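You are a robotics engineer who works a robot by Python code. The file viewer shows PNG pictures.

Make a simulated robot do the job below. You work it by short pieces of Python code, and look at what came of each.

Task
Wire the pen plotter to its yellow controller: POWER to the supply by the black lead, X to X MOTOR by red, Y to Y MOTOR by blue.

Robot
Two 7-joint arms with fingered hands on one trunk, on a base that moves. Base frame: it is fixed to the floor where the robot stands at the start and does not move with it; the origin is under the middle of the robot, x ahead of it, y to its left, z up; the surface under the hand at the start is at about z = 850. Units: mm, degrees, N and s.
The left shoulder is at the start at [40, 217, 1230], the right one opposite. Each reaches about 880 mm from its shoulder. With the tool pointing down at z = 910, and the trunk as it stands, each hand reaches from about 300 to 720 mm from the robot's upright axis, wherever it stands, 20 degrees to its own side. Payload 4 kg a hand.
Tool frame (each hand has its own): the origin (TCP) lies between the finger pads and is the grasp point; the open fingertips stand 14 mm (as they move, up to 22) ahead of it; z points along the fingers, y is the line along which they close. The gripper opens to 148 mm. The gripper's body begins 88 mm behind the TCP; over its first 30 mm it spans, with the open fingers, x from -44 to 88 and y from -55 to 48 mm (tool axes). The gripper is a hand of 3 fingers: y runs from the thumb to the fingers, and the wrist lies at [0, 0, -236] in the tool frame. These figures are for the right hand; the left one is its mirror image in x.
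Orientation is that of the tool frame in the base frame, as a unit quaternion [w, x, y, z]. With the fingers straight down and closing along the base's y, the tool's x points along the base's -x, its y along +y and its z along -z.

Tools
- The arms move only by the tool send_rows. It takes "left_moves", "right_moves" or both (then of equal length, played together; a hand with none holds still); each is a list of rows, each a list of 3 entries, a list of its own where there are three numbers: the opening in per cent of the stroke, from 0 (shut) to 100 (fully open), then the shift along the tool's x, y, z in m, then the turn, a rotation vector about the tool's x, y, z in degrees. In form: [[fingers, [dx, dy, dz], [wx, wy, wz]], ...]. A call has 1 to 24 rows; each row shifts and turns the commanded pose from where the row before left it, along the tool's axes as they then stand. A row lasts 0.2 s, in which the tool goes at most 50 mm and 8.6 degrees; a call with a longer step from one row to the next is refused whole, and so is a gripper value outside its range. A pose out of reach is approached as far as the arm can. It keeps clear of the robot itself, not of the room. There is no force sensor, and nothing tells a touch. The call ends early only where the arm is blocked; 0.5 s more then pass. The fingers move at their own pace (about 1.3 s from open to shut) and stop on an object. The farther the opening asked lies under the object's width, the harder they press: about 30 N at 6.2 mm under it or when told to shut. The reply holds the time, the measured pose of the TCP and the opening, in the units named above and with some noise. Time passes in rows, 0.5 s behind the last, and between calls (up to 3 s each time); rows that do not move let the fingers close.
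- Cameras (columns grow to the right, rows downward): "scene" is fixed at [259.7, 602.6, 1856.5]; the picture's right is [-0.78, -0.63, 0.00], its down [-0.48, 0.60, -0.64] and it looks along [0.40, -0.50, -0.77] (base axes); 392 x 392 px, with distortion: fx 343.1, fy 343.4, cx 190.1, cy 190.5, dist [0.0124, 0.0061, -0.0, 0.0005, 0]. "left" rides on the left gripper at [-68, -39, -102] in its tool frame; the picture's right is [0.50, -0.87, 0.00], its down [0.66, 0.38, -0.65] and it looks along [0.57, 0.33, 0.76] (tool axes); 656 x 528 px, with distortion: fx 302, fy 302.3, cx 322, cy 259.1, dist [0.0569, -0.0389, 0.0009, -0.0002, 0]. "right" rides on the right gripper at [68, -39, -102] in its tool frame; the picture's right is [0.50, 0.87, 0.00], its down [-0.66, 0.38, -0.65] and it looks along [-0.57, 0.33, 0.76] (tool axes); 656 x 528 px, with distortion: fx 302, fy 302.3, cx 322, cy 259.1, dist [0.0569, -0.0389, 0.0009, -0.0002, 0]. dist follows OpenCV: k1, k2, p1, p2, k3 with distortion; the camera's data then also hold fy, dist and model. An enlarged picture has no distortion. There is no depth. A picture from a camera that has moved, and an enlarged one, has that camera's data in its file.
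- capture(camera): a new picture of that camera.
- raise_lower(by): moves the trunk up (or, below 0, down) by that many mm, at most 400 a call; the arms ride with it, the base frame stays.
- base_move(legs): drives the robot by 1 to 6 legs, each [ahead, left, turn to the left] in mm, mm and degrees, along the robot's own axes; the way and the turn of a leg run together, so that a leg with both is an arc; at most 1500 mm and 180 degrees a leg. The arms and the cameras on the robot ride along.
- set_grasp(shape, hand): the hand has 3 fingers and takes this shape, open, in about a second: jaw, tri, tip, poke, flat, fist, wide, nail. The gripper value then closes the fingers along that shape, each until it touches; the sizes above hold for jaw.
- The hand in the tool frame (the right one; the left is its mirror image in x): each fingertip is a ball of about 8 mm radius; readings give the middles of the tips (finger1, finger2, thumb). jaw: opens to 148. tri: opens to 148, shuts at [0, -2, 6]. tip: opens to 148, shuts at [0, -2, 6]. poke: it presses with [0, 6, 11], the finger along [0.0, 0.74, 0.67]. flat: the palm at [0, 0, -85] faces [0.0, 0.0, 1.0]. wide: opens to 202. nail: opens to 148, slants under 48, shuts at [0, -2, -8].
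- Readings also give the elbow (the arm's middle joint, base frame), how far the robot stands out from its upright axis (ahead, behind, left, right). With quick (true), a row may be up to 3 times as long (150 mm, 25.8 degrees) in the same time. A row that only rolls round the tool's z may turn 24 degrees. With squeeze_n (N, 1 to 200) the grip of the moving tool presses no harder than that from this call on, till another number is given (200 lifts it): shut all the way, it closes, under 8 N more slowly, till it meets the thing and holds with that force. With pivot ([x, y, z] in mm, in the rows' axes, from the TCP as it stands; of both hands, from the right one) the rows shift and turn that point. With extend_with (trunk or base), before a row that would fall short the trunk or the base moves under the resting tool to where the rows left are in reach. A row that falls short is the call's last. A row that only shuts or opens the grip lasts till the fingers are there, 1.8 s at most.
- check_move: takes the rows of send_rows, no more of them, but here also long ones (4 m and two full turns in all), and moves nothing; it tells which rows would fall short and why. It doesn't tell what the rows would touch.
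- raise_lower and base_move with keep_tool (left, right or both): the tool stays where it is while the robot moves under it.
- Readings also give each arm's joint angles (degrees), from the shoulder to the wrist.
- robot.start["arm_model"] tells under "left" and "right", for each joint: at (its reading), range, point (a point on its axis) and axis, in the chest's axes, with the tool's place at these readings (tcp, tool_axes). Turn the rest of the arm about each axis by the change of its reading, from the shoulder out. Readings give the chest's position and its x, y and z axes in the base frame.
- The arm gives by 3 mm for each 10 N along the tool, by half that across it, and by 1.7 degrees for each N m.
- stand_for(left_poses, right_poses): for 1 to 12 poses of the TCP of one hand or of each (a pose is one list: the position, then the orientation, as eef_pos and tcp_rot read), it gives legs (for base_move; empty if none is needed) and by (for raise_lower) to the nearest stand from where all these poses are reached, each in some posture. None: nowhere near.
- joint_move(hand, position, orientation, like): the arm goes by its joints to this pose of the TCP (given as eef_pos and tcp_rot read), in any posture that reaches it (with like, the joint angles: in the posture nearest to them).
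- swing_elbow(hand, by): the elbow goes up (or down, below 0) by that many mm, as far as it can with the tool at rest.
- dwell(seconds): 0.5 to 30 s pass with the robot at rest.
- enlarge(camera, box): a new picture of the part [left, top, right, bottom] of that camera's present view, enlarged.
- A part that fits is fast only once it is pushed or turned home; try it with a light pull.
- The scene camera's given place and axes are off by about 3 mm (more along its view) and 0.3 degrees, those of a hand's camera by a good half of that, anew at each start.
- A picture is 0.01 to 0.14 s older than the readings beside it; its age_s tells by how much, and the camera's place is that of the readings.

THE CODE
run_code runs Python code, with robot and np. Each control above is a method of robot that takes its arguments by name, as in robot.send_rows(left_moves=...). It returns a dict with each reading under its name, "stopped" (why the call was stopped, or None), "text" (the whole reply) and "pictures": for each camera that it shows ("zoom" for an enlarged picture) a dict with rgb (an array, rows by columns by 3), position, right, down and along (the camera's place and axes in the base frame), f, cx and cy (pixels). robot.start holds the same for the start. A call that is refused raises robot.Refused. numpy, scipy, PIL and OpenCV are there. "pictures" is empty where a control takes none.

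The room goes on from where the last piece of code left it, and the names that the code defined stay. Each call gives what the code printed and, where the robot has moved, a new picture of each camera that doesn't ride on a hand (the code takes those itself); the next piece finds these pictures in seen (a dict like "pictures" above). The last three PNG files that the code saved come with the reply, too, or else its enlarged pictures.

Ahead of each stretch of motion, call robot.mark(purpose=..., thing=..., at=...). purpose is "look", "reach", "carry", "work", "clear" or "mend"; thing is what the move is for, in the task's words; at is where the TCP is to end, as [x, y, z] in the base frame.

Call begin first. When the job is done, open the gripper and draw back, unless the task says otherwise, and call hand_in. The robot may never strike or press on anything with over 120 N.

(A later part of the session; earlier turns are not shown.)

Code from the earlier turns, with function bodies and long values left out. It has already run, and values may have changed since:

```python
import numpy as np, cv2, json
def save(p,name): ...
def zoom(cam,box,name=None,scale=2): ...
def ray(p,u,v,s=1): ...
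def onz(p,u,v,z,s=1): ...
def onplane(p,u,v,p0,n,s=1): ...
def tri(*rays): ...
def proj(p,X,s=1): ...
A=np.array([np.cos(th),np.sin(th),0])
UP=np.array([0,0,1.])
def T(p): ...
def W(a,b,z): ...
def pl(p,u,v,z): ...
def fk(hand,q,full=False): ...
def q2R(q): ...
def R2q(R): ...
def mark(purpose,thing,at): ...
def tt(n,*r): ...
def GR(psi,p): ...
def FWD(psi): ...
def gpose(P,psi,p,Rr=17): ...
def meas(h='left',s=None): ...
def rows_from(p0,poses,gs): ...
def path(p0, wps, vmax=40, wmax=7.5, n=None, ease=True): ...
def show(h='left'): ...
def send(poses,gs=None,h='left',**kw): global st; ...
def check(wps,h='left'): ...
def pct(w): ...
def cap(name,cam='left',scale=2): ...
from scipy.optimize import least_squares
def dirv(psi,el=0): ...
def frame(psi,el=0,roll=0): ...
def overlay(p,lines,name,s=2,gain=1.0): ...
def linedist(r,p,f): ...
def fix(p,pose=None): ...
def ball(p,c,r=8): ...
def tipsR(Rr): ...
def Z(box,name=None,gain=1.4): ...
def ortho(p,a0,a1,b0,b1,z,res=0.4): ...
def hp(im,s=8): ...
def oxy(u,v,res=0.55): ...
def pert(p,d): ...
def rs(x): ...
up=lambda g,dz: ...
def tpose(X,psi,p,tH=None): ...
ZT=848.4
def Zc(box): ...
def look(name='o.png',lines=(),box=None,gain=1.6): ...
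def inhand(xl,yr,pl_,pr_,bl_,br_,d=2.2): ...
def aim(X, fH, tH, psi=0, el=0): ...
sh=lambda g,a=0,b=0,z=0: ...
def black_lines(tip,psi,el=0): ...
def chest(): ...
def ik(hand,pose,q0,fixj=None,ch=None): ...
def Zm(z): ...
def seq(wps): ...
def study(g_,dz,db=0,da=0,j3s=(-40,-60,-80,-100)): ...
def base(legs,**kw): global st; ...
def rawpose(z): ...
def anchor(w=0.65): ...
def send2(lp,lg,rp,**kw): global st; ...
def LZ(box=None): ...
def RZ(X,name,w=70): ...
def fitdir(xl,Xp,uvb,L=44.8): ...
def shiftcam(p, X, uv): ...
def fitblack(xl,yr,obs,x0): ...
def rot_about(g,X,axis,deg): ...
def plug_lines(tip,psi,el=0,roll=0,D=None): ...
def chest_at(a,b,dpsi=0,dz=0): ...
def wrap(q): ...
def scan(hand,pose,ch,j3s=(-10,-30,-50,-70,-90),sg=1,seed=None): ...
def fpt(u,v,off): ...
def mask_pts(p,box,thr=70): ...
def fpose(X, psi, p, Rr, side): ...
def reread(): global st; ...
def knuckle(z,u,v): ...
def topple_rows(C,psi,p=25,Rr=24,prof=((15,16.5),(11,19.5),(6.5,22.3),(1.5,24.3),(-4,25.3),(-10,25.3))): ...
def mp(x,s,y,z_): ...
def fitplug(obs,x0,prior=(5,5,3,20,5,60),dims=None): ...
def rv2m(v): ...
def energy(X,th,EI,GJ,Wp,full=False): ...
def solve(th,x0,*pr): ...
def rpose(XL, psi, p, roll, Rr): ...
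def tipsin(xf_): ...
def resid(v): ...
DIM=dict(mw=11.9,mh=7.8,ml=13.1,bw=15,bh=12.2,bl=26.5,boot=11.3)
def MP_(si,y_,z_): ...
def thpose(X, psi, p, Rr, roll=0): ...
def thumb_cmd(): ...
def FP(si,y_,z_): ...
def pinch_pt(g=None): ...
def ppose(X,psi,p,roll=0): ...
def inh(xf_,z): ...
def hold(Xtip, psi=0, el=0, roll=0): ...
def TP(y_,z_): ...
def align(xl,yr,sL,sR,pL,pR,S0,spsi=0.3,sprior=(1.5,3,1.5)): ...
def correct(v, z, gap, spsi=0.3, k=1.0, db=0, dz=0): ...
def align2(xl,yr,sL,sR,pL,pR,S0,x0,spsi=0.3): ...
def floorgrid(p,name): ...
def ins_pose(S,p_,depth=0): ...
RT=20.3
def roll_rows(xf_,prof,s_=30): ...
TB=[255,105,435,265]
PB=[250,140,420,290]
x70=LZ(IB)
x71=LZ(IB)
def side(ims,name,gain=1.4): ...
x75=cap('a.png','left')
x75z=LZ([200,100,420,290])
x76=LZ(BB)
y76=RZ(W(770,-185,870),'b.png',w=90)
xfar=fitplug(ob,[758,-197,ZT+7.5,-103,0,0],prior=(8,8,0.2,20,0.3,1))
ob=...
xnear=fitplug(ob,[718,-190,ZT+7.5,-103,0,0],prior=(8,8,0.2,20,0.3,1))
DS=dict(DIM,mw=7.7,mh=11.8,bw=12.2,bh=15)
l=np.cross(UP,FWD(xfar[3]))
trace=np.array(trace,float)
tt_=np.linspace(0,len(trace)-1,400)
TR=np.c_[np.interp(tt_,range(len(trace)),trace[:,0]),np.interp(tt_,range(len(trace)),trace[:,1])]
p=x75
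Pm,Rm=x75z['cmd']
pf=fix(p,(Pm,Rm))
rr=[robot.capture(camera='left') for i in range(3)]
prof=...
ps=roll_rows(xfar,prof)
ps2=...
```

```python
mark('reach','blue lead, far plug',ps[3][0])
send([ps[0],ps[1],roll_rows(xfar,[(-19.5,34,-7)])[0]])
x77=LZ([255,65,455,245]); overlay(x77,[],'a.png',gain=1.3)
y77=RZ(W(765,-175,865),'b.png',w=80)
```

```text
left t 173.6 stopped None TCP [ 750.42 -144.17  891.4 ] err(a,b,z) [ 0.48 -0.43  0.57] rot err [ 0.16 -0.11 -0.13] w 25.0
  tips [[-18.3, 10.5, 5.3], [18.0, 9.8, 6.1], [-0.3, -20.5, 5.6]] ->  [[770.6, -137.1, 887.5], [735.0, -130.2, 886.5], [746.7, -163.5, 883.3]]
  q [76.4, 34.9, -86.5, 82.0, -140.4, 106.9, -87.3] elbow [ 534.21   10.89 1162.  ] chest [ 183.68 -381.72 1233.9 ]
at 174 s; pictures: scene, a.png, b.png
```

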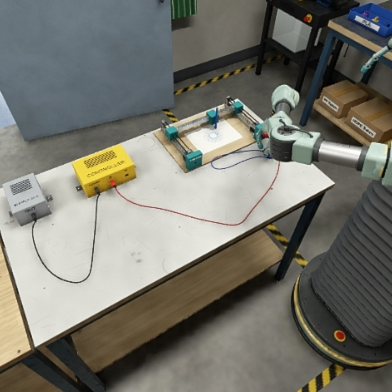

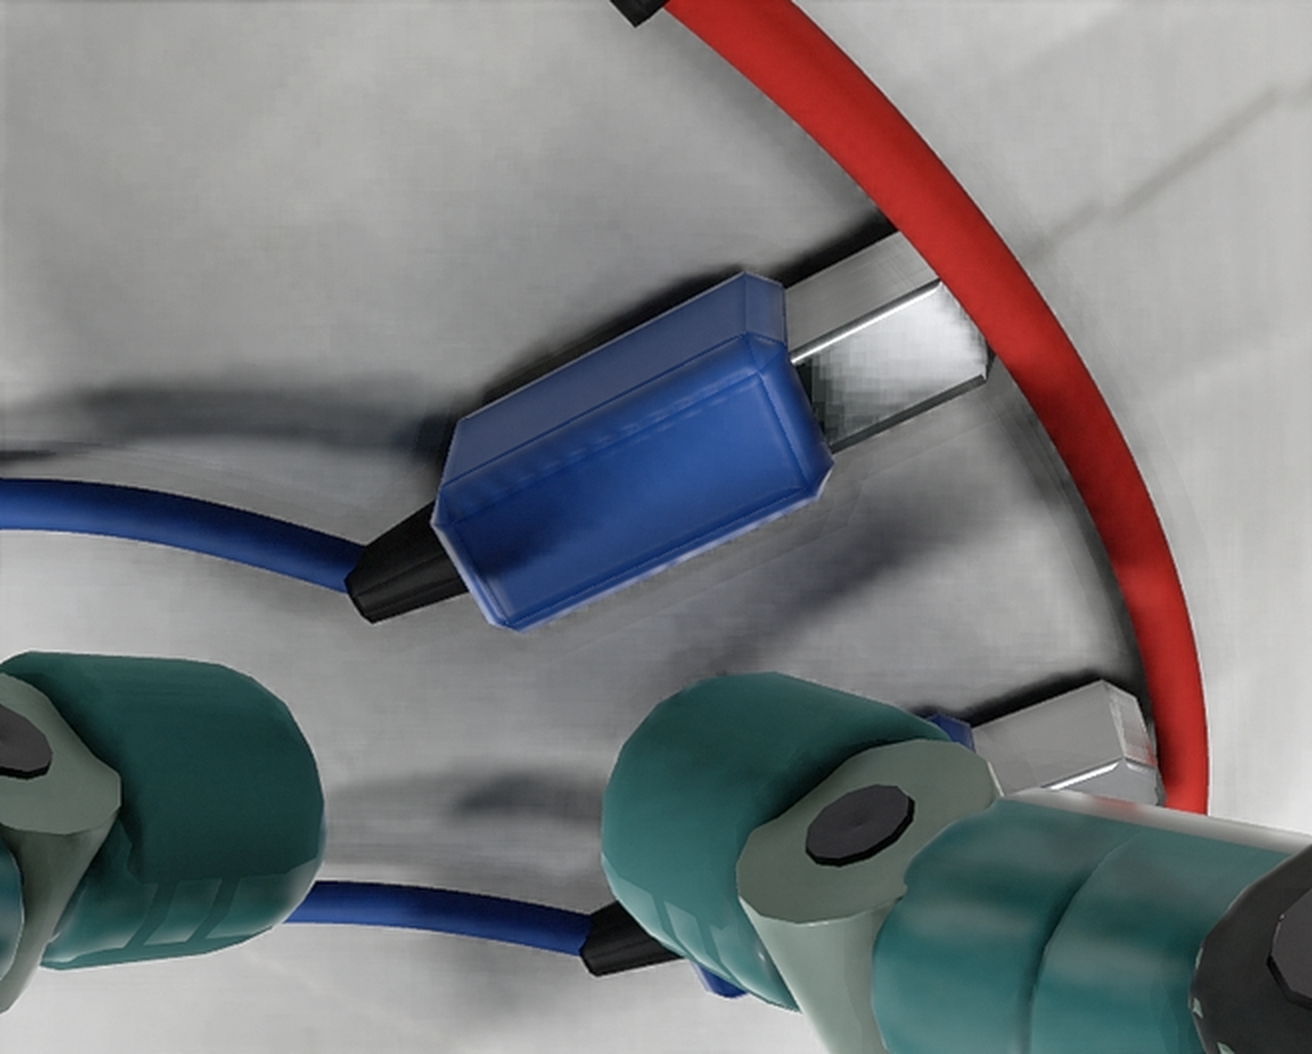

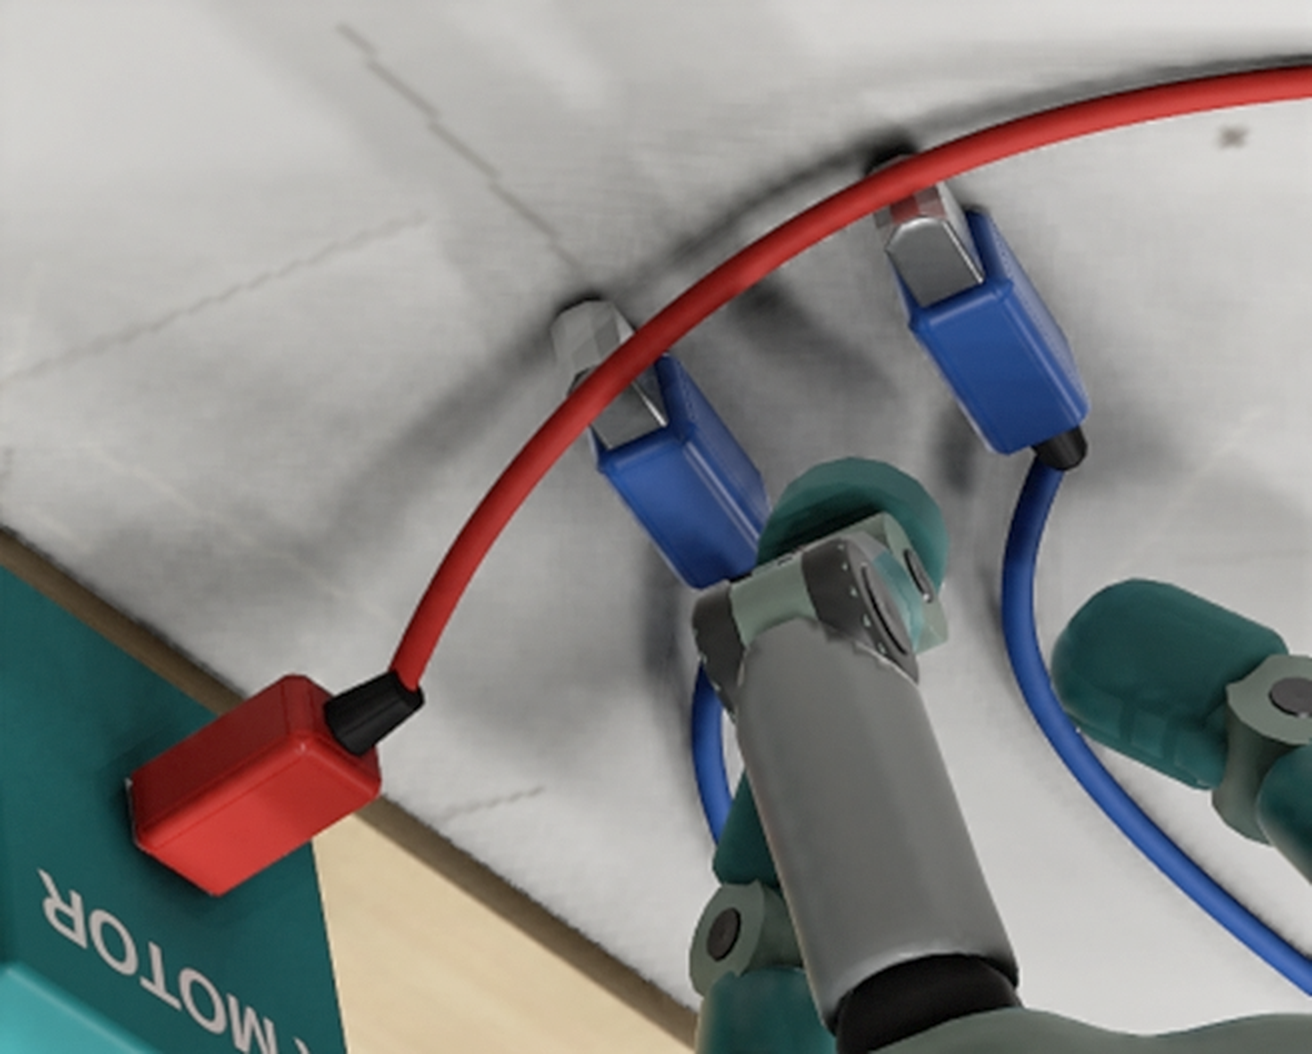

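```python
ob=[(x77,(942,281),MP_(0,1,1)),(x77,(985,378),MP_(0,-1,1)),(x77,(790,360),MP_(1,1,1)),(x77,(831,452),MP_(1,-1,1)),(x77,(359,602),MP_(2,0,0))]
xq=fitplug(ob,xfar,prior=(8,8,5,20,0.3,1))
xf_=fitplug(ob,xfar,prior=(8,8,0.2,20,0.3,1))
if np.linalg.norm(xf_[:2]-xfar[:2])<3 and abs(xq[2]-xf_[2])<2:
    prof=[(-19.5,26,-7.5),(-18.5,19.6,-8),(-15,16.7,-8),(-11,20.7,-7),(-6.5,24.7,-5),(-2,27.7,-3),(1.5,28.7,-1)]
    ps=roll_rows(xf_,prof)
    mark('work','blue lead, far plug',ps[-1][0])
    send(ps)
    x78=LZ(TB); overlay(x78,[],'a.png',gain=1.3)
    y78=RZ(W(770,-175,865),'b.png',w=80)
```

```text
fit [ 759.2 -195.3  856.4 -101.4   -0.1    1.1] res px [ 2. -4. -1.  3. -3. -2.  0.  4.  2. -1.]
fit [ 759.  -195.3  855.9 -101.4   -0.2    1.1] res px [ 1. -4. -1.  3. -3. -2.  0.  4.  3. -2.]
left t 175.4 stopped None TCP [ 770.35 -147.    884.5 ] err(a,b,z) [-0.1  -0.64  1.05] rot err [-0.03 -0.19  0.04] w 25.0
  tips [[-18.3, 10.5, 5.3], [18.0, 9.8, 6.1], [-0.3, -20.5, 5.6]] ->  [[790.4, -140.2, 879.4], [754.7, -133.7, 878.5], [766.6, -167.1, 878.5]]
  q [74.8, 33.5, -83.1, 73.4, -135.0, 102.7, -92.8] elbow [ 533.      4.68 1155.7 ] chest [ 183.86 -381.65 1233.9 ]
at 175 s; pictures: scene, a.png, b.png
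```

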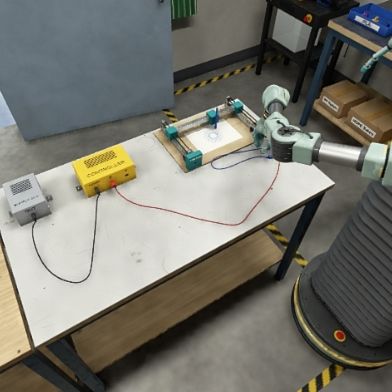

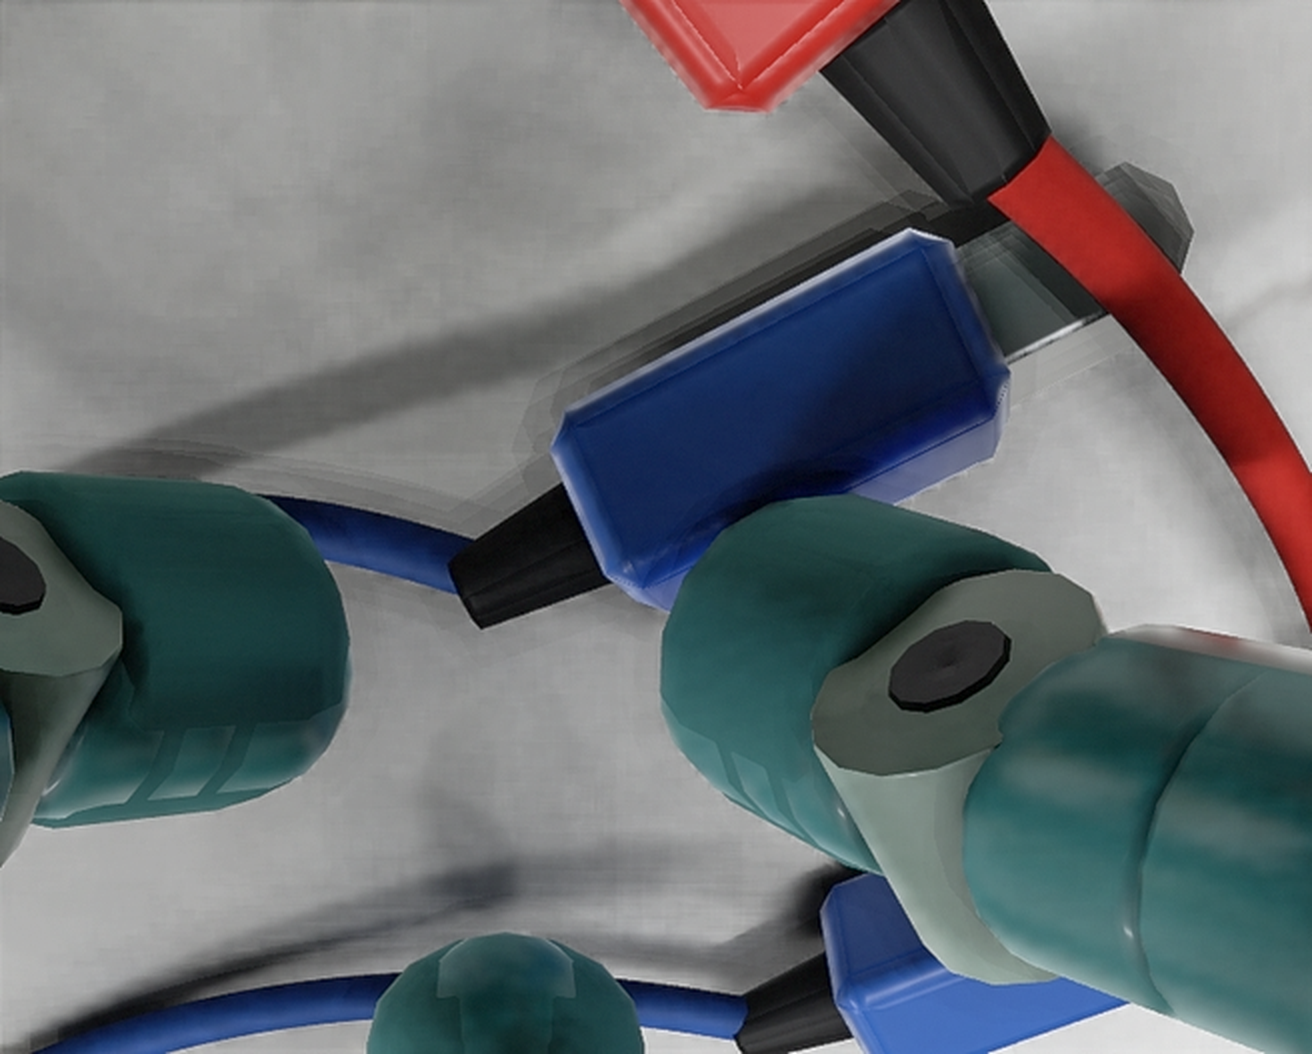

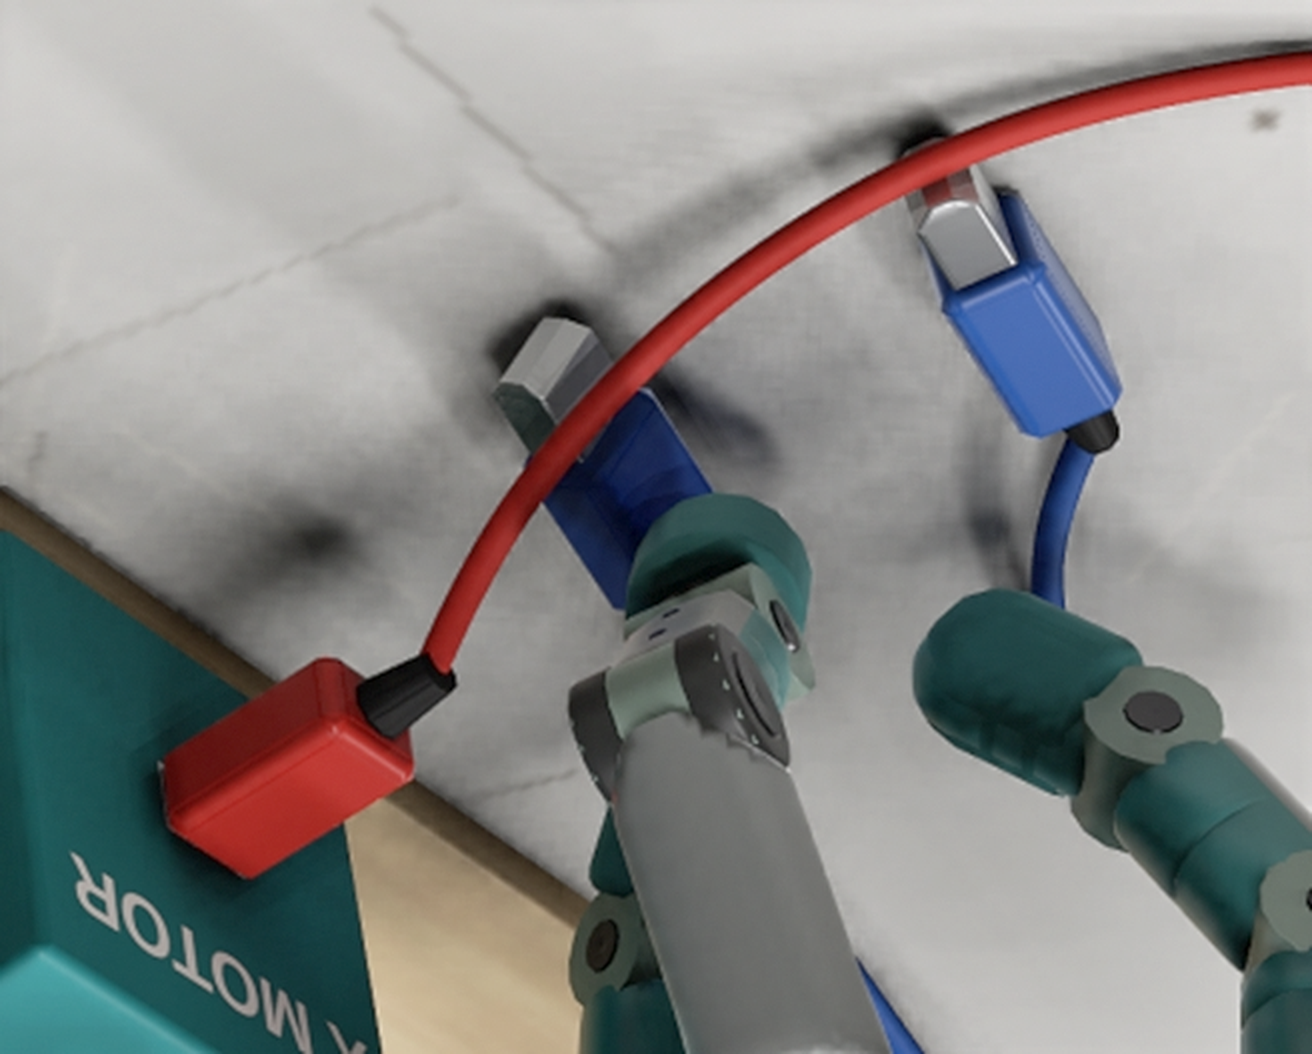

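```python
ps=roll_rows(xf_,[(5.5,28.2,0),(9.5,26.9,2),(13.5,24.9,4),(17.3,23.0,6)])
send(ps)
x79=LZ(TB); overlay(x79,[],'a.png',gain=1.3)
y79=RZ(W(775,-175,865),'b.png',w=80)
```

```text
left t 176.8 stopped None TCP [ 784.49 -149.42  874.7 ] err(a,b,z) [-1.57 -0.54 -0.55] rot err [-0.19  0.06  0.12] w 25.2
  tips [[-18.3, 10.5, 5.3], [18.0, 9.8, 6.1], [-0.3, -20.5, 5.6]] ->  [[804.4, -143.3, 868.3], [768.6, -137.0, 867.6], [780.7, -170.1, 871.3]]
  q [73.0, 32.2, -79.3, 64.5, -128.6, 99.5, -100.2] elbow [ 535.09   -0.94 1143.6 ] chest [ 183.58 -381.75 1233.9 ]
at 177 s; pictures: scene, a.png, b.png
```

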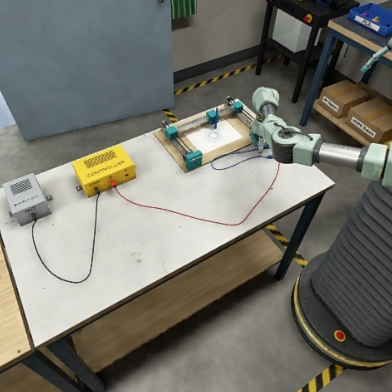

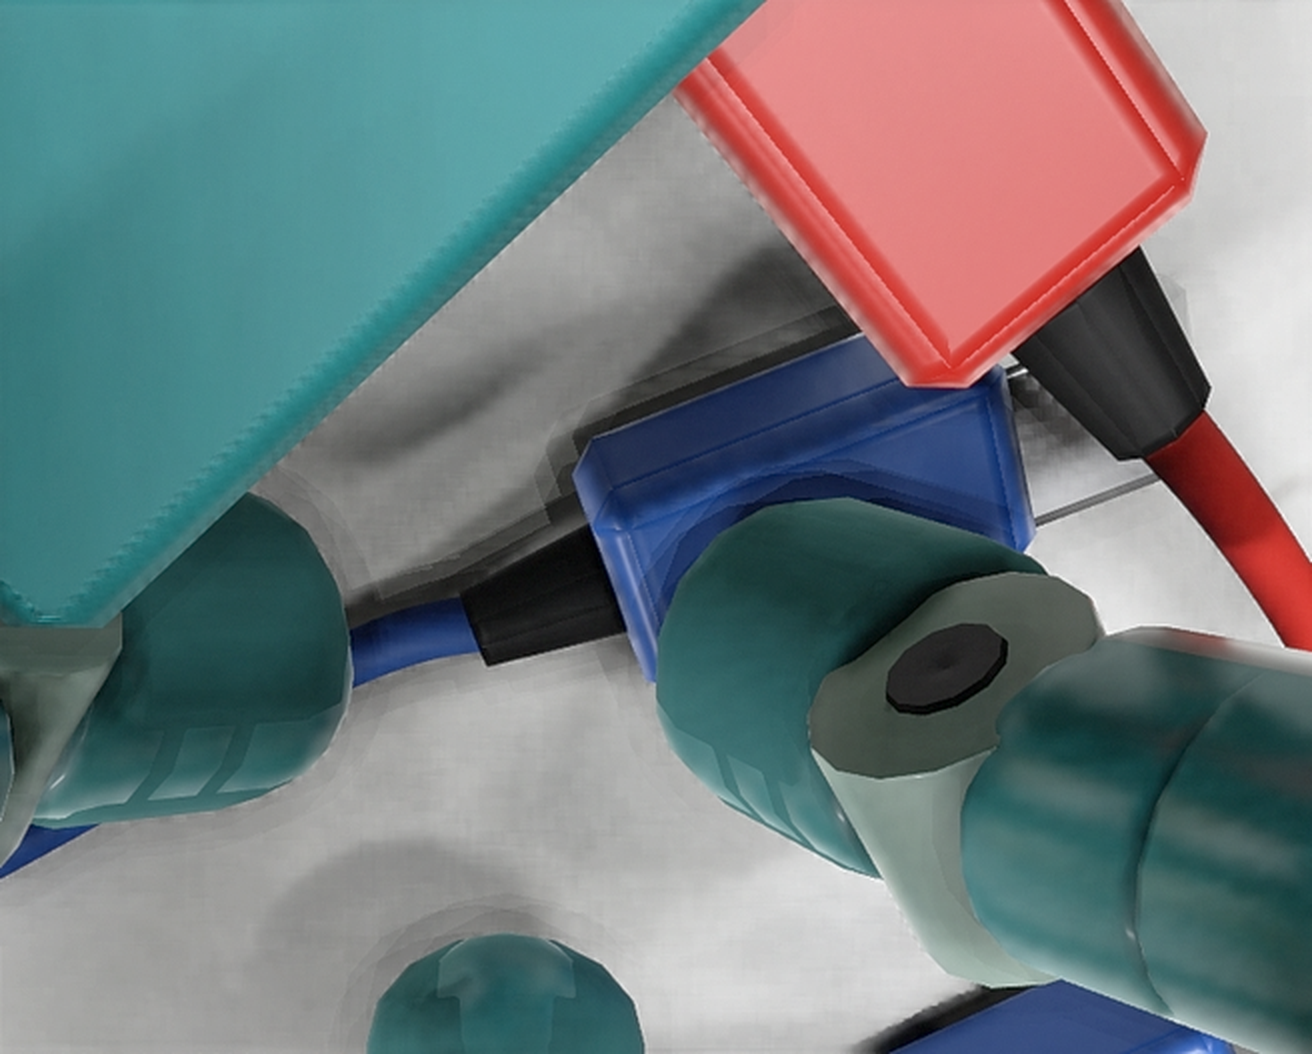

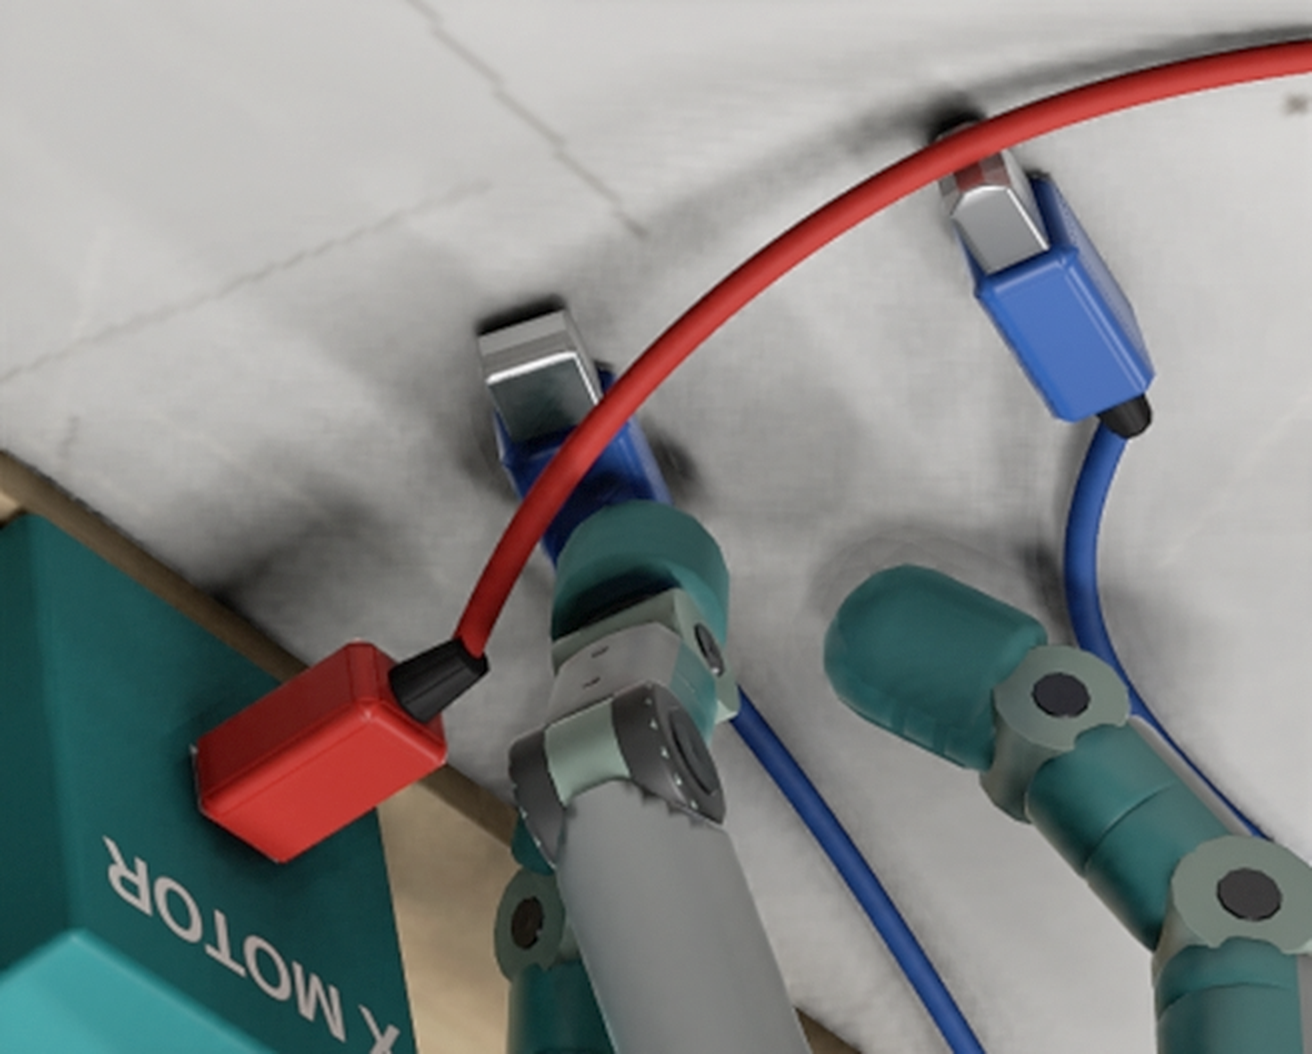

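```python
xn=xnear+np.r_[0,0.8,0,0,0,0]
def rcal(y,obs,x):
    def f(v):
        q=pert(y,np.r_[v[0]*np.array(y['right'])+v[1]*np.array(y['down']),0,0,0]); return np.concatenate([proj(q,mp(x,*m),2)[0]-uv for uv,m in obs])
    so=least_squares(f,[0,0.]); print('right cam shift',so.x.round(1),'res',so.fun.round(0))
    return pert(y,np.r_[so.x[0]*np.array(y['right'])+so.x[1]*np.array(y['down']),0,0,0])
y79c=rcal(y79,[((955,206),MP_(0,1,1)),((1011,187),MP_(0,-1,1)),((988,273),MP_(1,1,1)),((1049,250),MP_(1,-1,1)),((1135,420),MP_(2,0,0))],xn)
ob=[(x79,(1008,377),FP(1,1,1)),(x79,(1037,523),FP(1,-1,1)),(x79,(474,630),FP(2,0,0)),(x79,(630,530),(38,5.7,6.1)),(y79c,(487,381),FP(0,1,1)),(y79c,(578,352),FP(0,-1,1)),(y79c,(515,445),FP(1,1,1))]
xg=fitplug(ob,[775,-201,854,-110,-4,0],prior=(5,5,1.5,10,5,10))
tipsin(xg); print('thumb cmd',T(thumb_cmd()))
print('red boot end',T(tri(ray(x79,1178,425,2),ray(y79c,471,652,2))[0]))
print('block corner',T(onz(x79,55,625,925.5,2)),T(onz(x79,740,30,925.5,2)))
overlay(x79,plug_lines(W(*xg[:3]),*xg[3:]),'a.png',gain=1.3); overlay(y79c,plug_lines(W(*xg[:3]),*xg[3:]),'b.png',gain=1.3)
x79f=cap('c.png','left')
```

```text
right cam shift [0.4 3.6] res [-5. 10. -0.  0.  1. -0.  1. -5.  4. -5.]
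fit [ 773.1 -202.1  855.5 -110.7    1.     2.8] res px [-5. -7.  0.  5. -2. -2.  6.  3. -1.  4.  1. -2.  1. -2.]
L plug frame: back 65.8 left 9.1 up 13.5 | level: x 8.4 h 19.9 (axis h 5.9)
R plug frame: back 59.1 left -26.6 up 14.4 | level: x -27.3 h 19.2 (axis h 6.1)
T plug frame: back 32.4 left -3.5 up 16.6 | level: x -4.3 h 22.9 (axis h 6.6)
thumb cmd [ 781.93 -169.28  871.4 ]
red boot end [ 791.69 -196.38  891.36]
block corner [ 830.51 -165.44  925.5 ] [ 829.49 -190.6   925.5 ]
at 177 s; pictures: a.png, b.png, c.png
```

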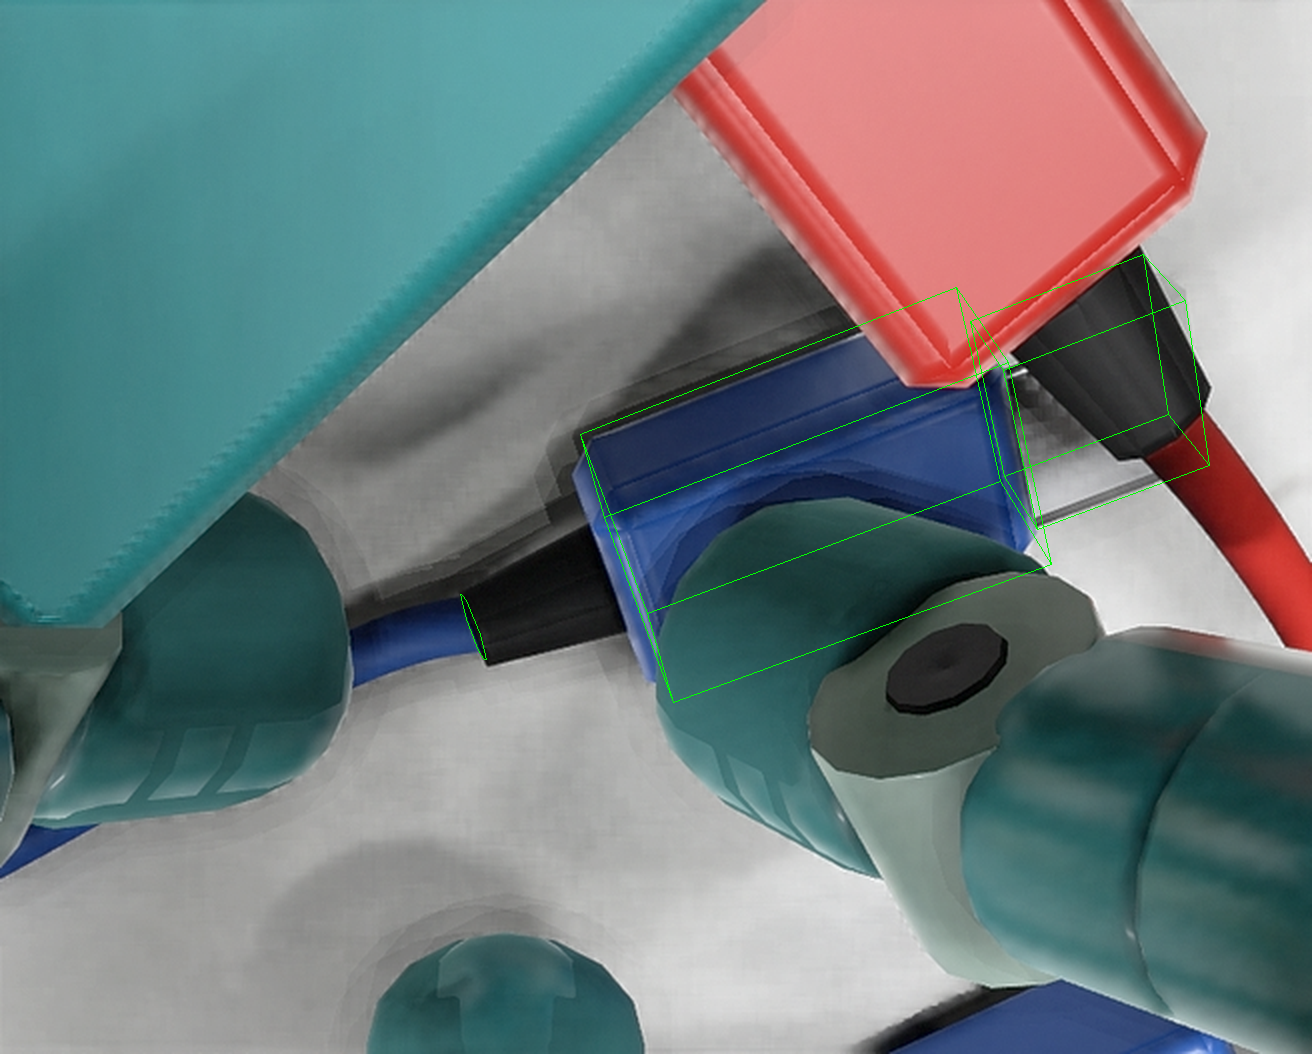

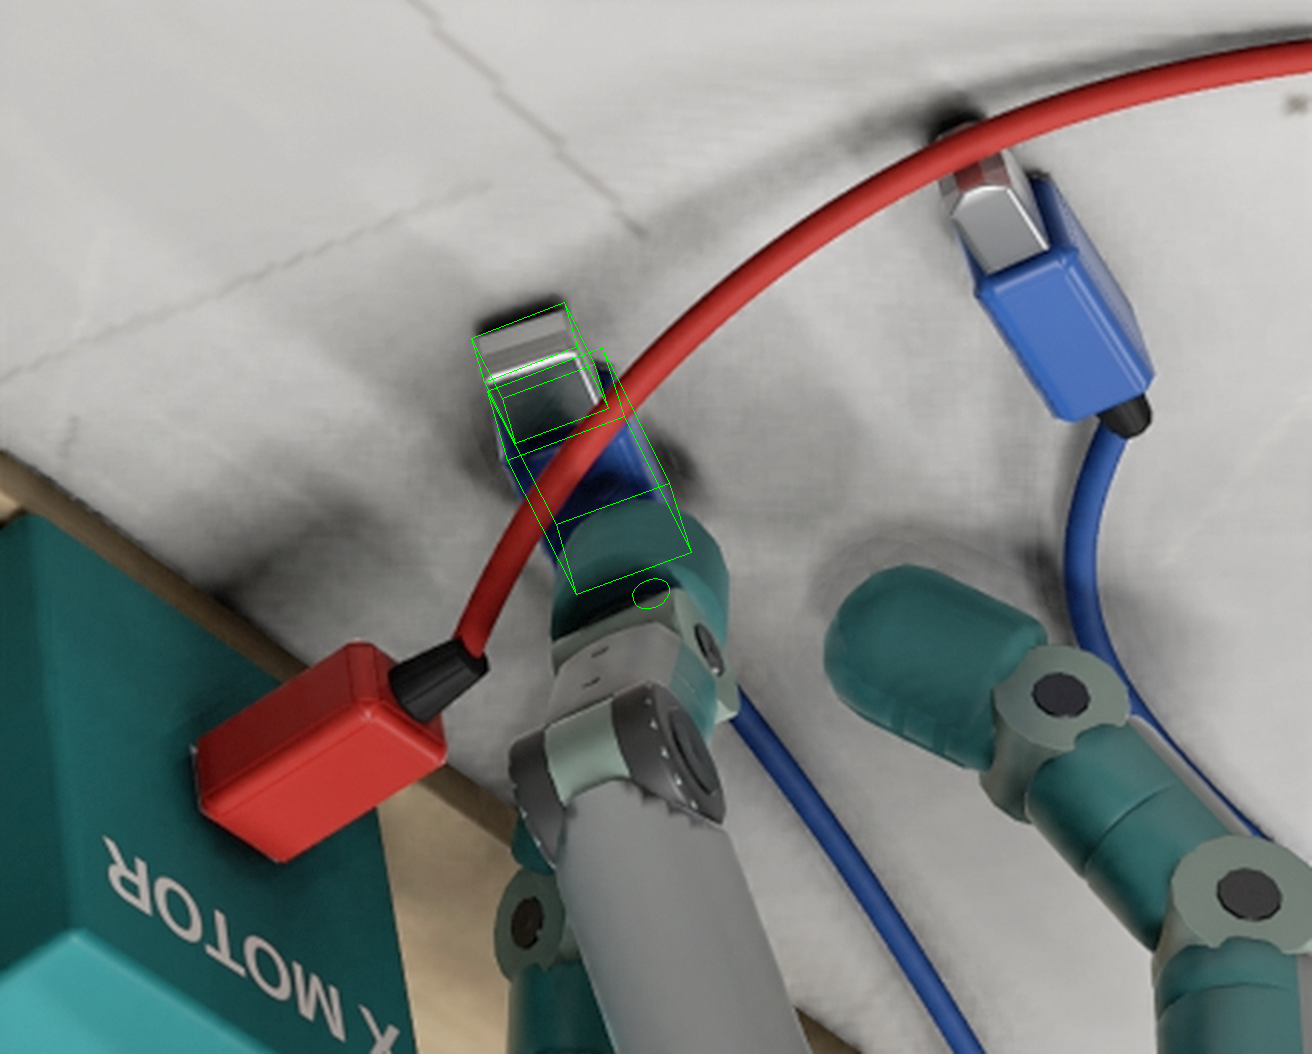

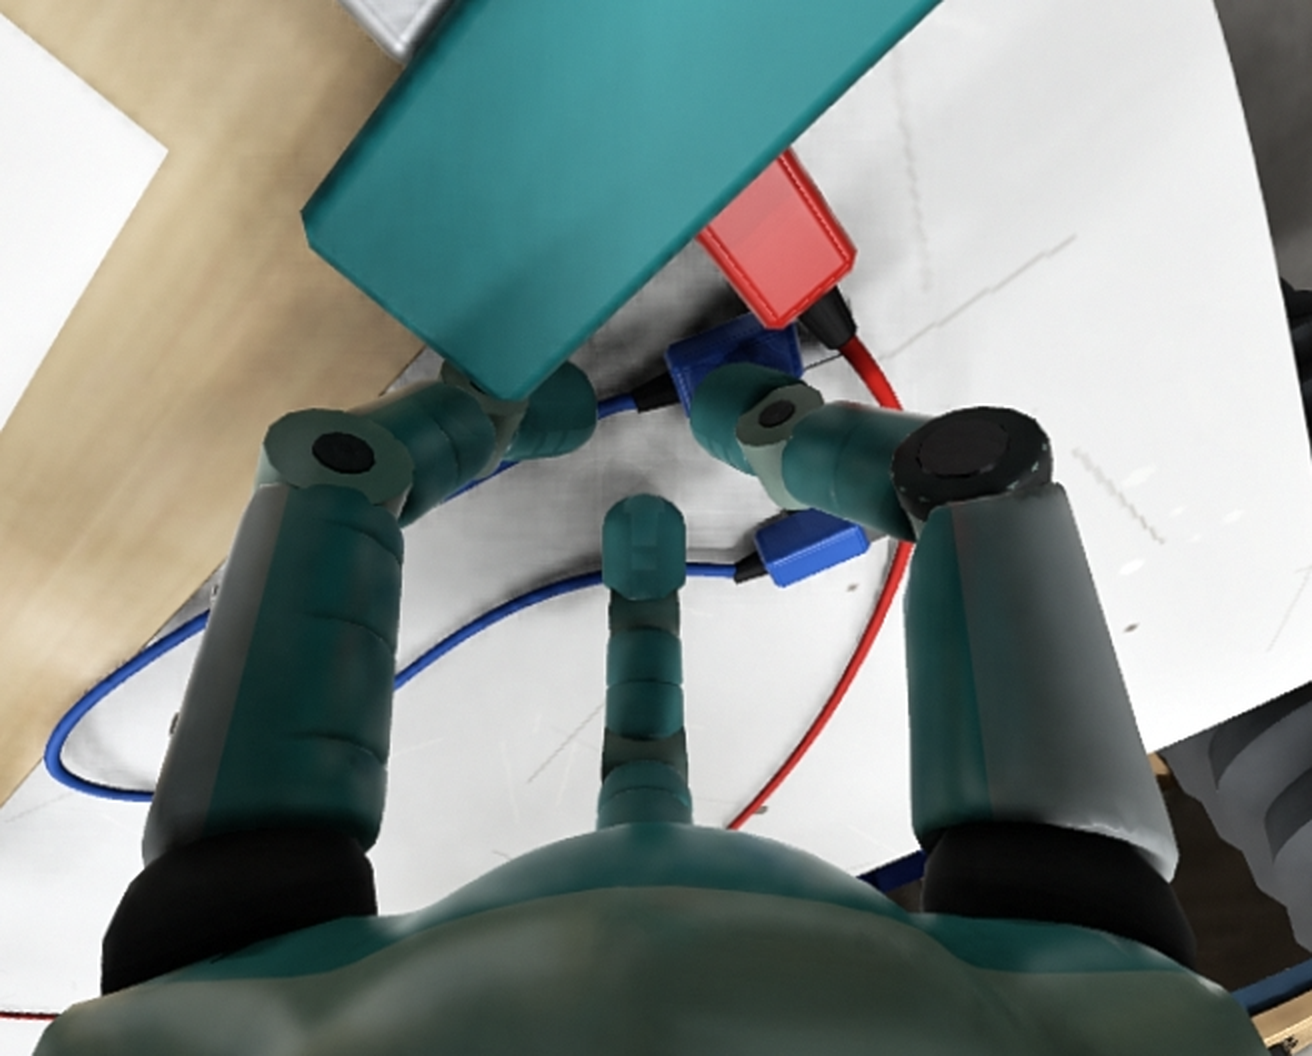

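```python
XT=thumb_cmd(); f_=FWD(xg[3]); l=np.cross(UP,f_)
Xe=W(xg[0],xg[1],XT[2])-15.6*f_-0.5*l; print(T(Xe))
prof=[(0.19,0.3,-102,9),(0.46,0.0,-103,13),(0.76,-0.7,-103.5,17),(1,-1.4,-103.5,21)]
ps=[thpose(XT+k*(Xe-XT)+UP*h,ps_,p_,RT) for k,h,ps_,p_ in prof]
r=check(ps)
mark('reach','blue lead, far plug',ps[-1][0])
send(ps)
x80=LZ(PB); overlay(x80,[],'a.png',gain=1.4)
y80=RZ(W(785,-175,870),'b.png',w=80)
x80f=cap('c.png','left')
```

```text
[ 778.16 -187.37  871.4 ]
every row is in reach
left fingertips at the last pose, as now bent (base frame): [[695.0, -433.0, 859.0], [665.0, -413.0, 859.0], [664.0, -446.0, 870.0]]
left t 178.9 stopped None TCP [ 784.36 -166.01  868.7 ] err(a,b,z) [1.27 0.84 0.37] rot err [0.05 0.   0.09] w 24.2
  tips [[-18.3, 10.5, 5.3], [18.0, 9.8, 6.1], [-0.3, -20.5, 5.6]] ->  [[804.0, -162.6, 860.0], [768.5, -155.1, 859.5], [779.7, -186.6, 870.8]]
  q [69.4, 31.6, -73.1, 55.5, -116.7, 97.8, -113.0] elbow [ 534.54   -3.49 1127.1 ] chest [ 183.79 -381.46 1233.9 ]
at 179 s; pictures: scene, a.png, b.png, c.png
```

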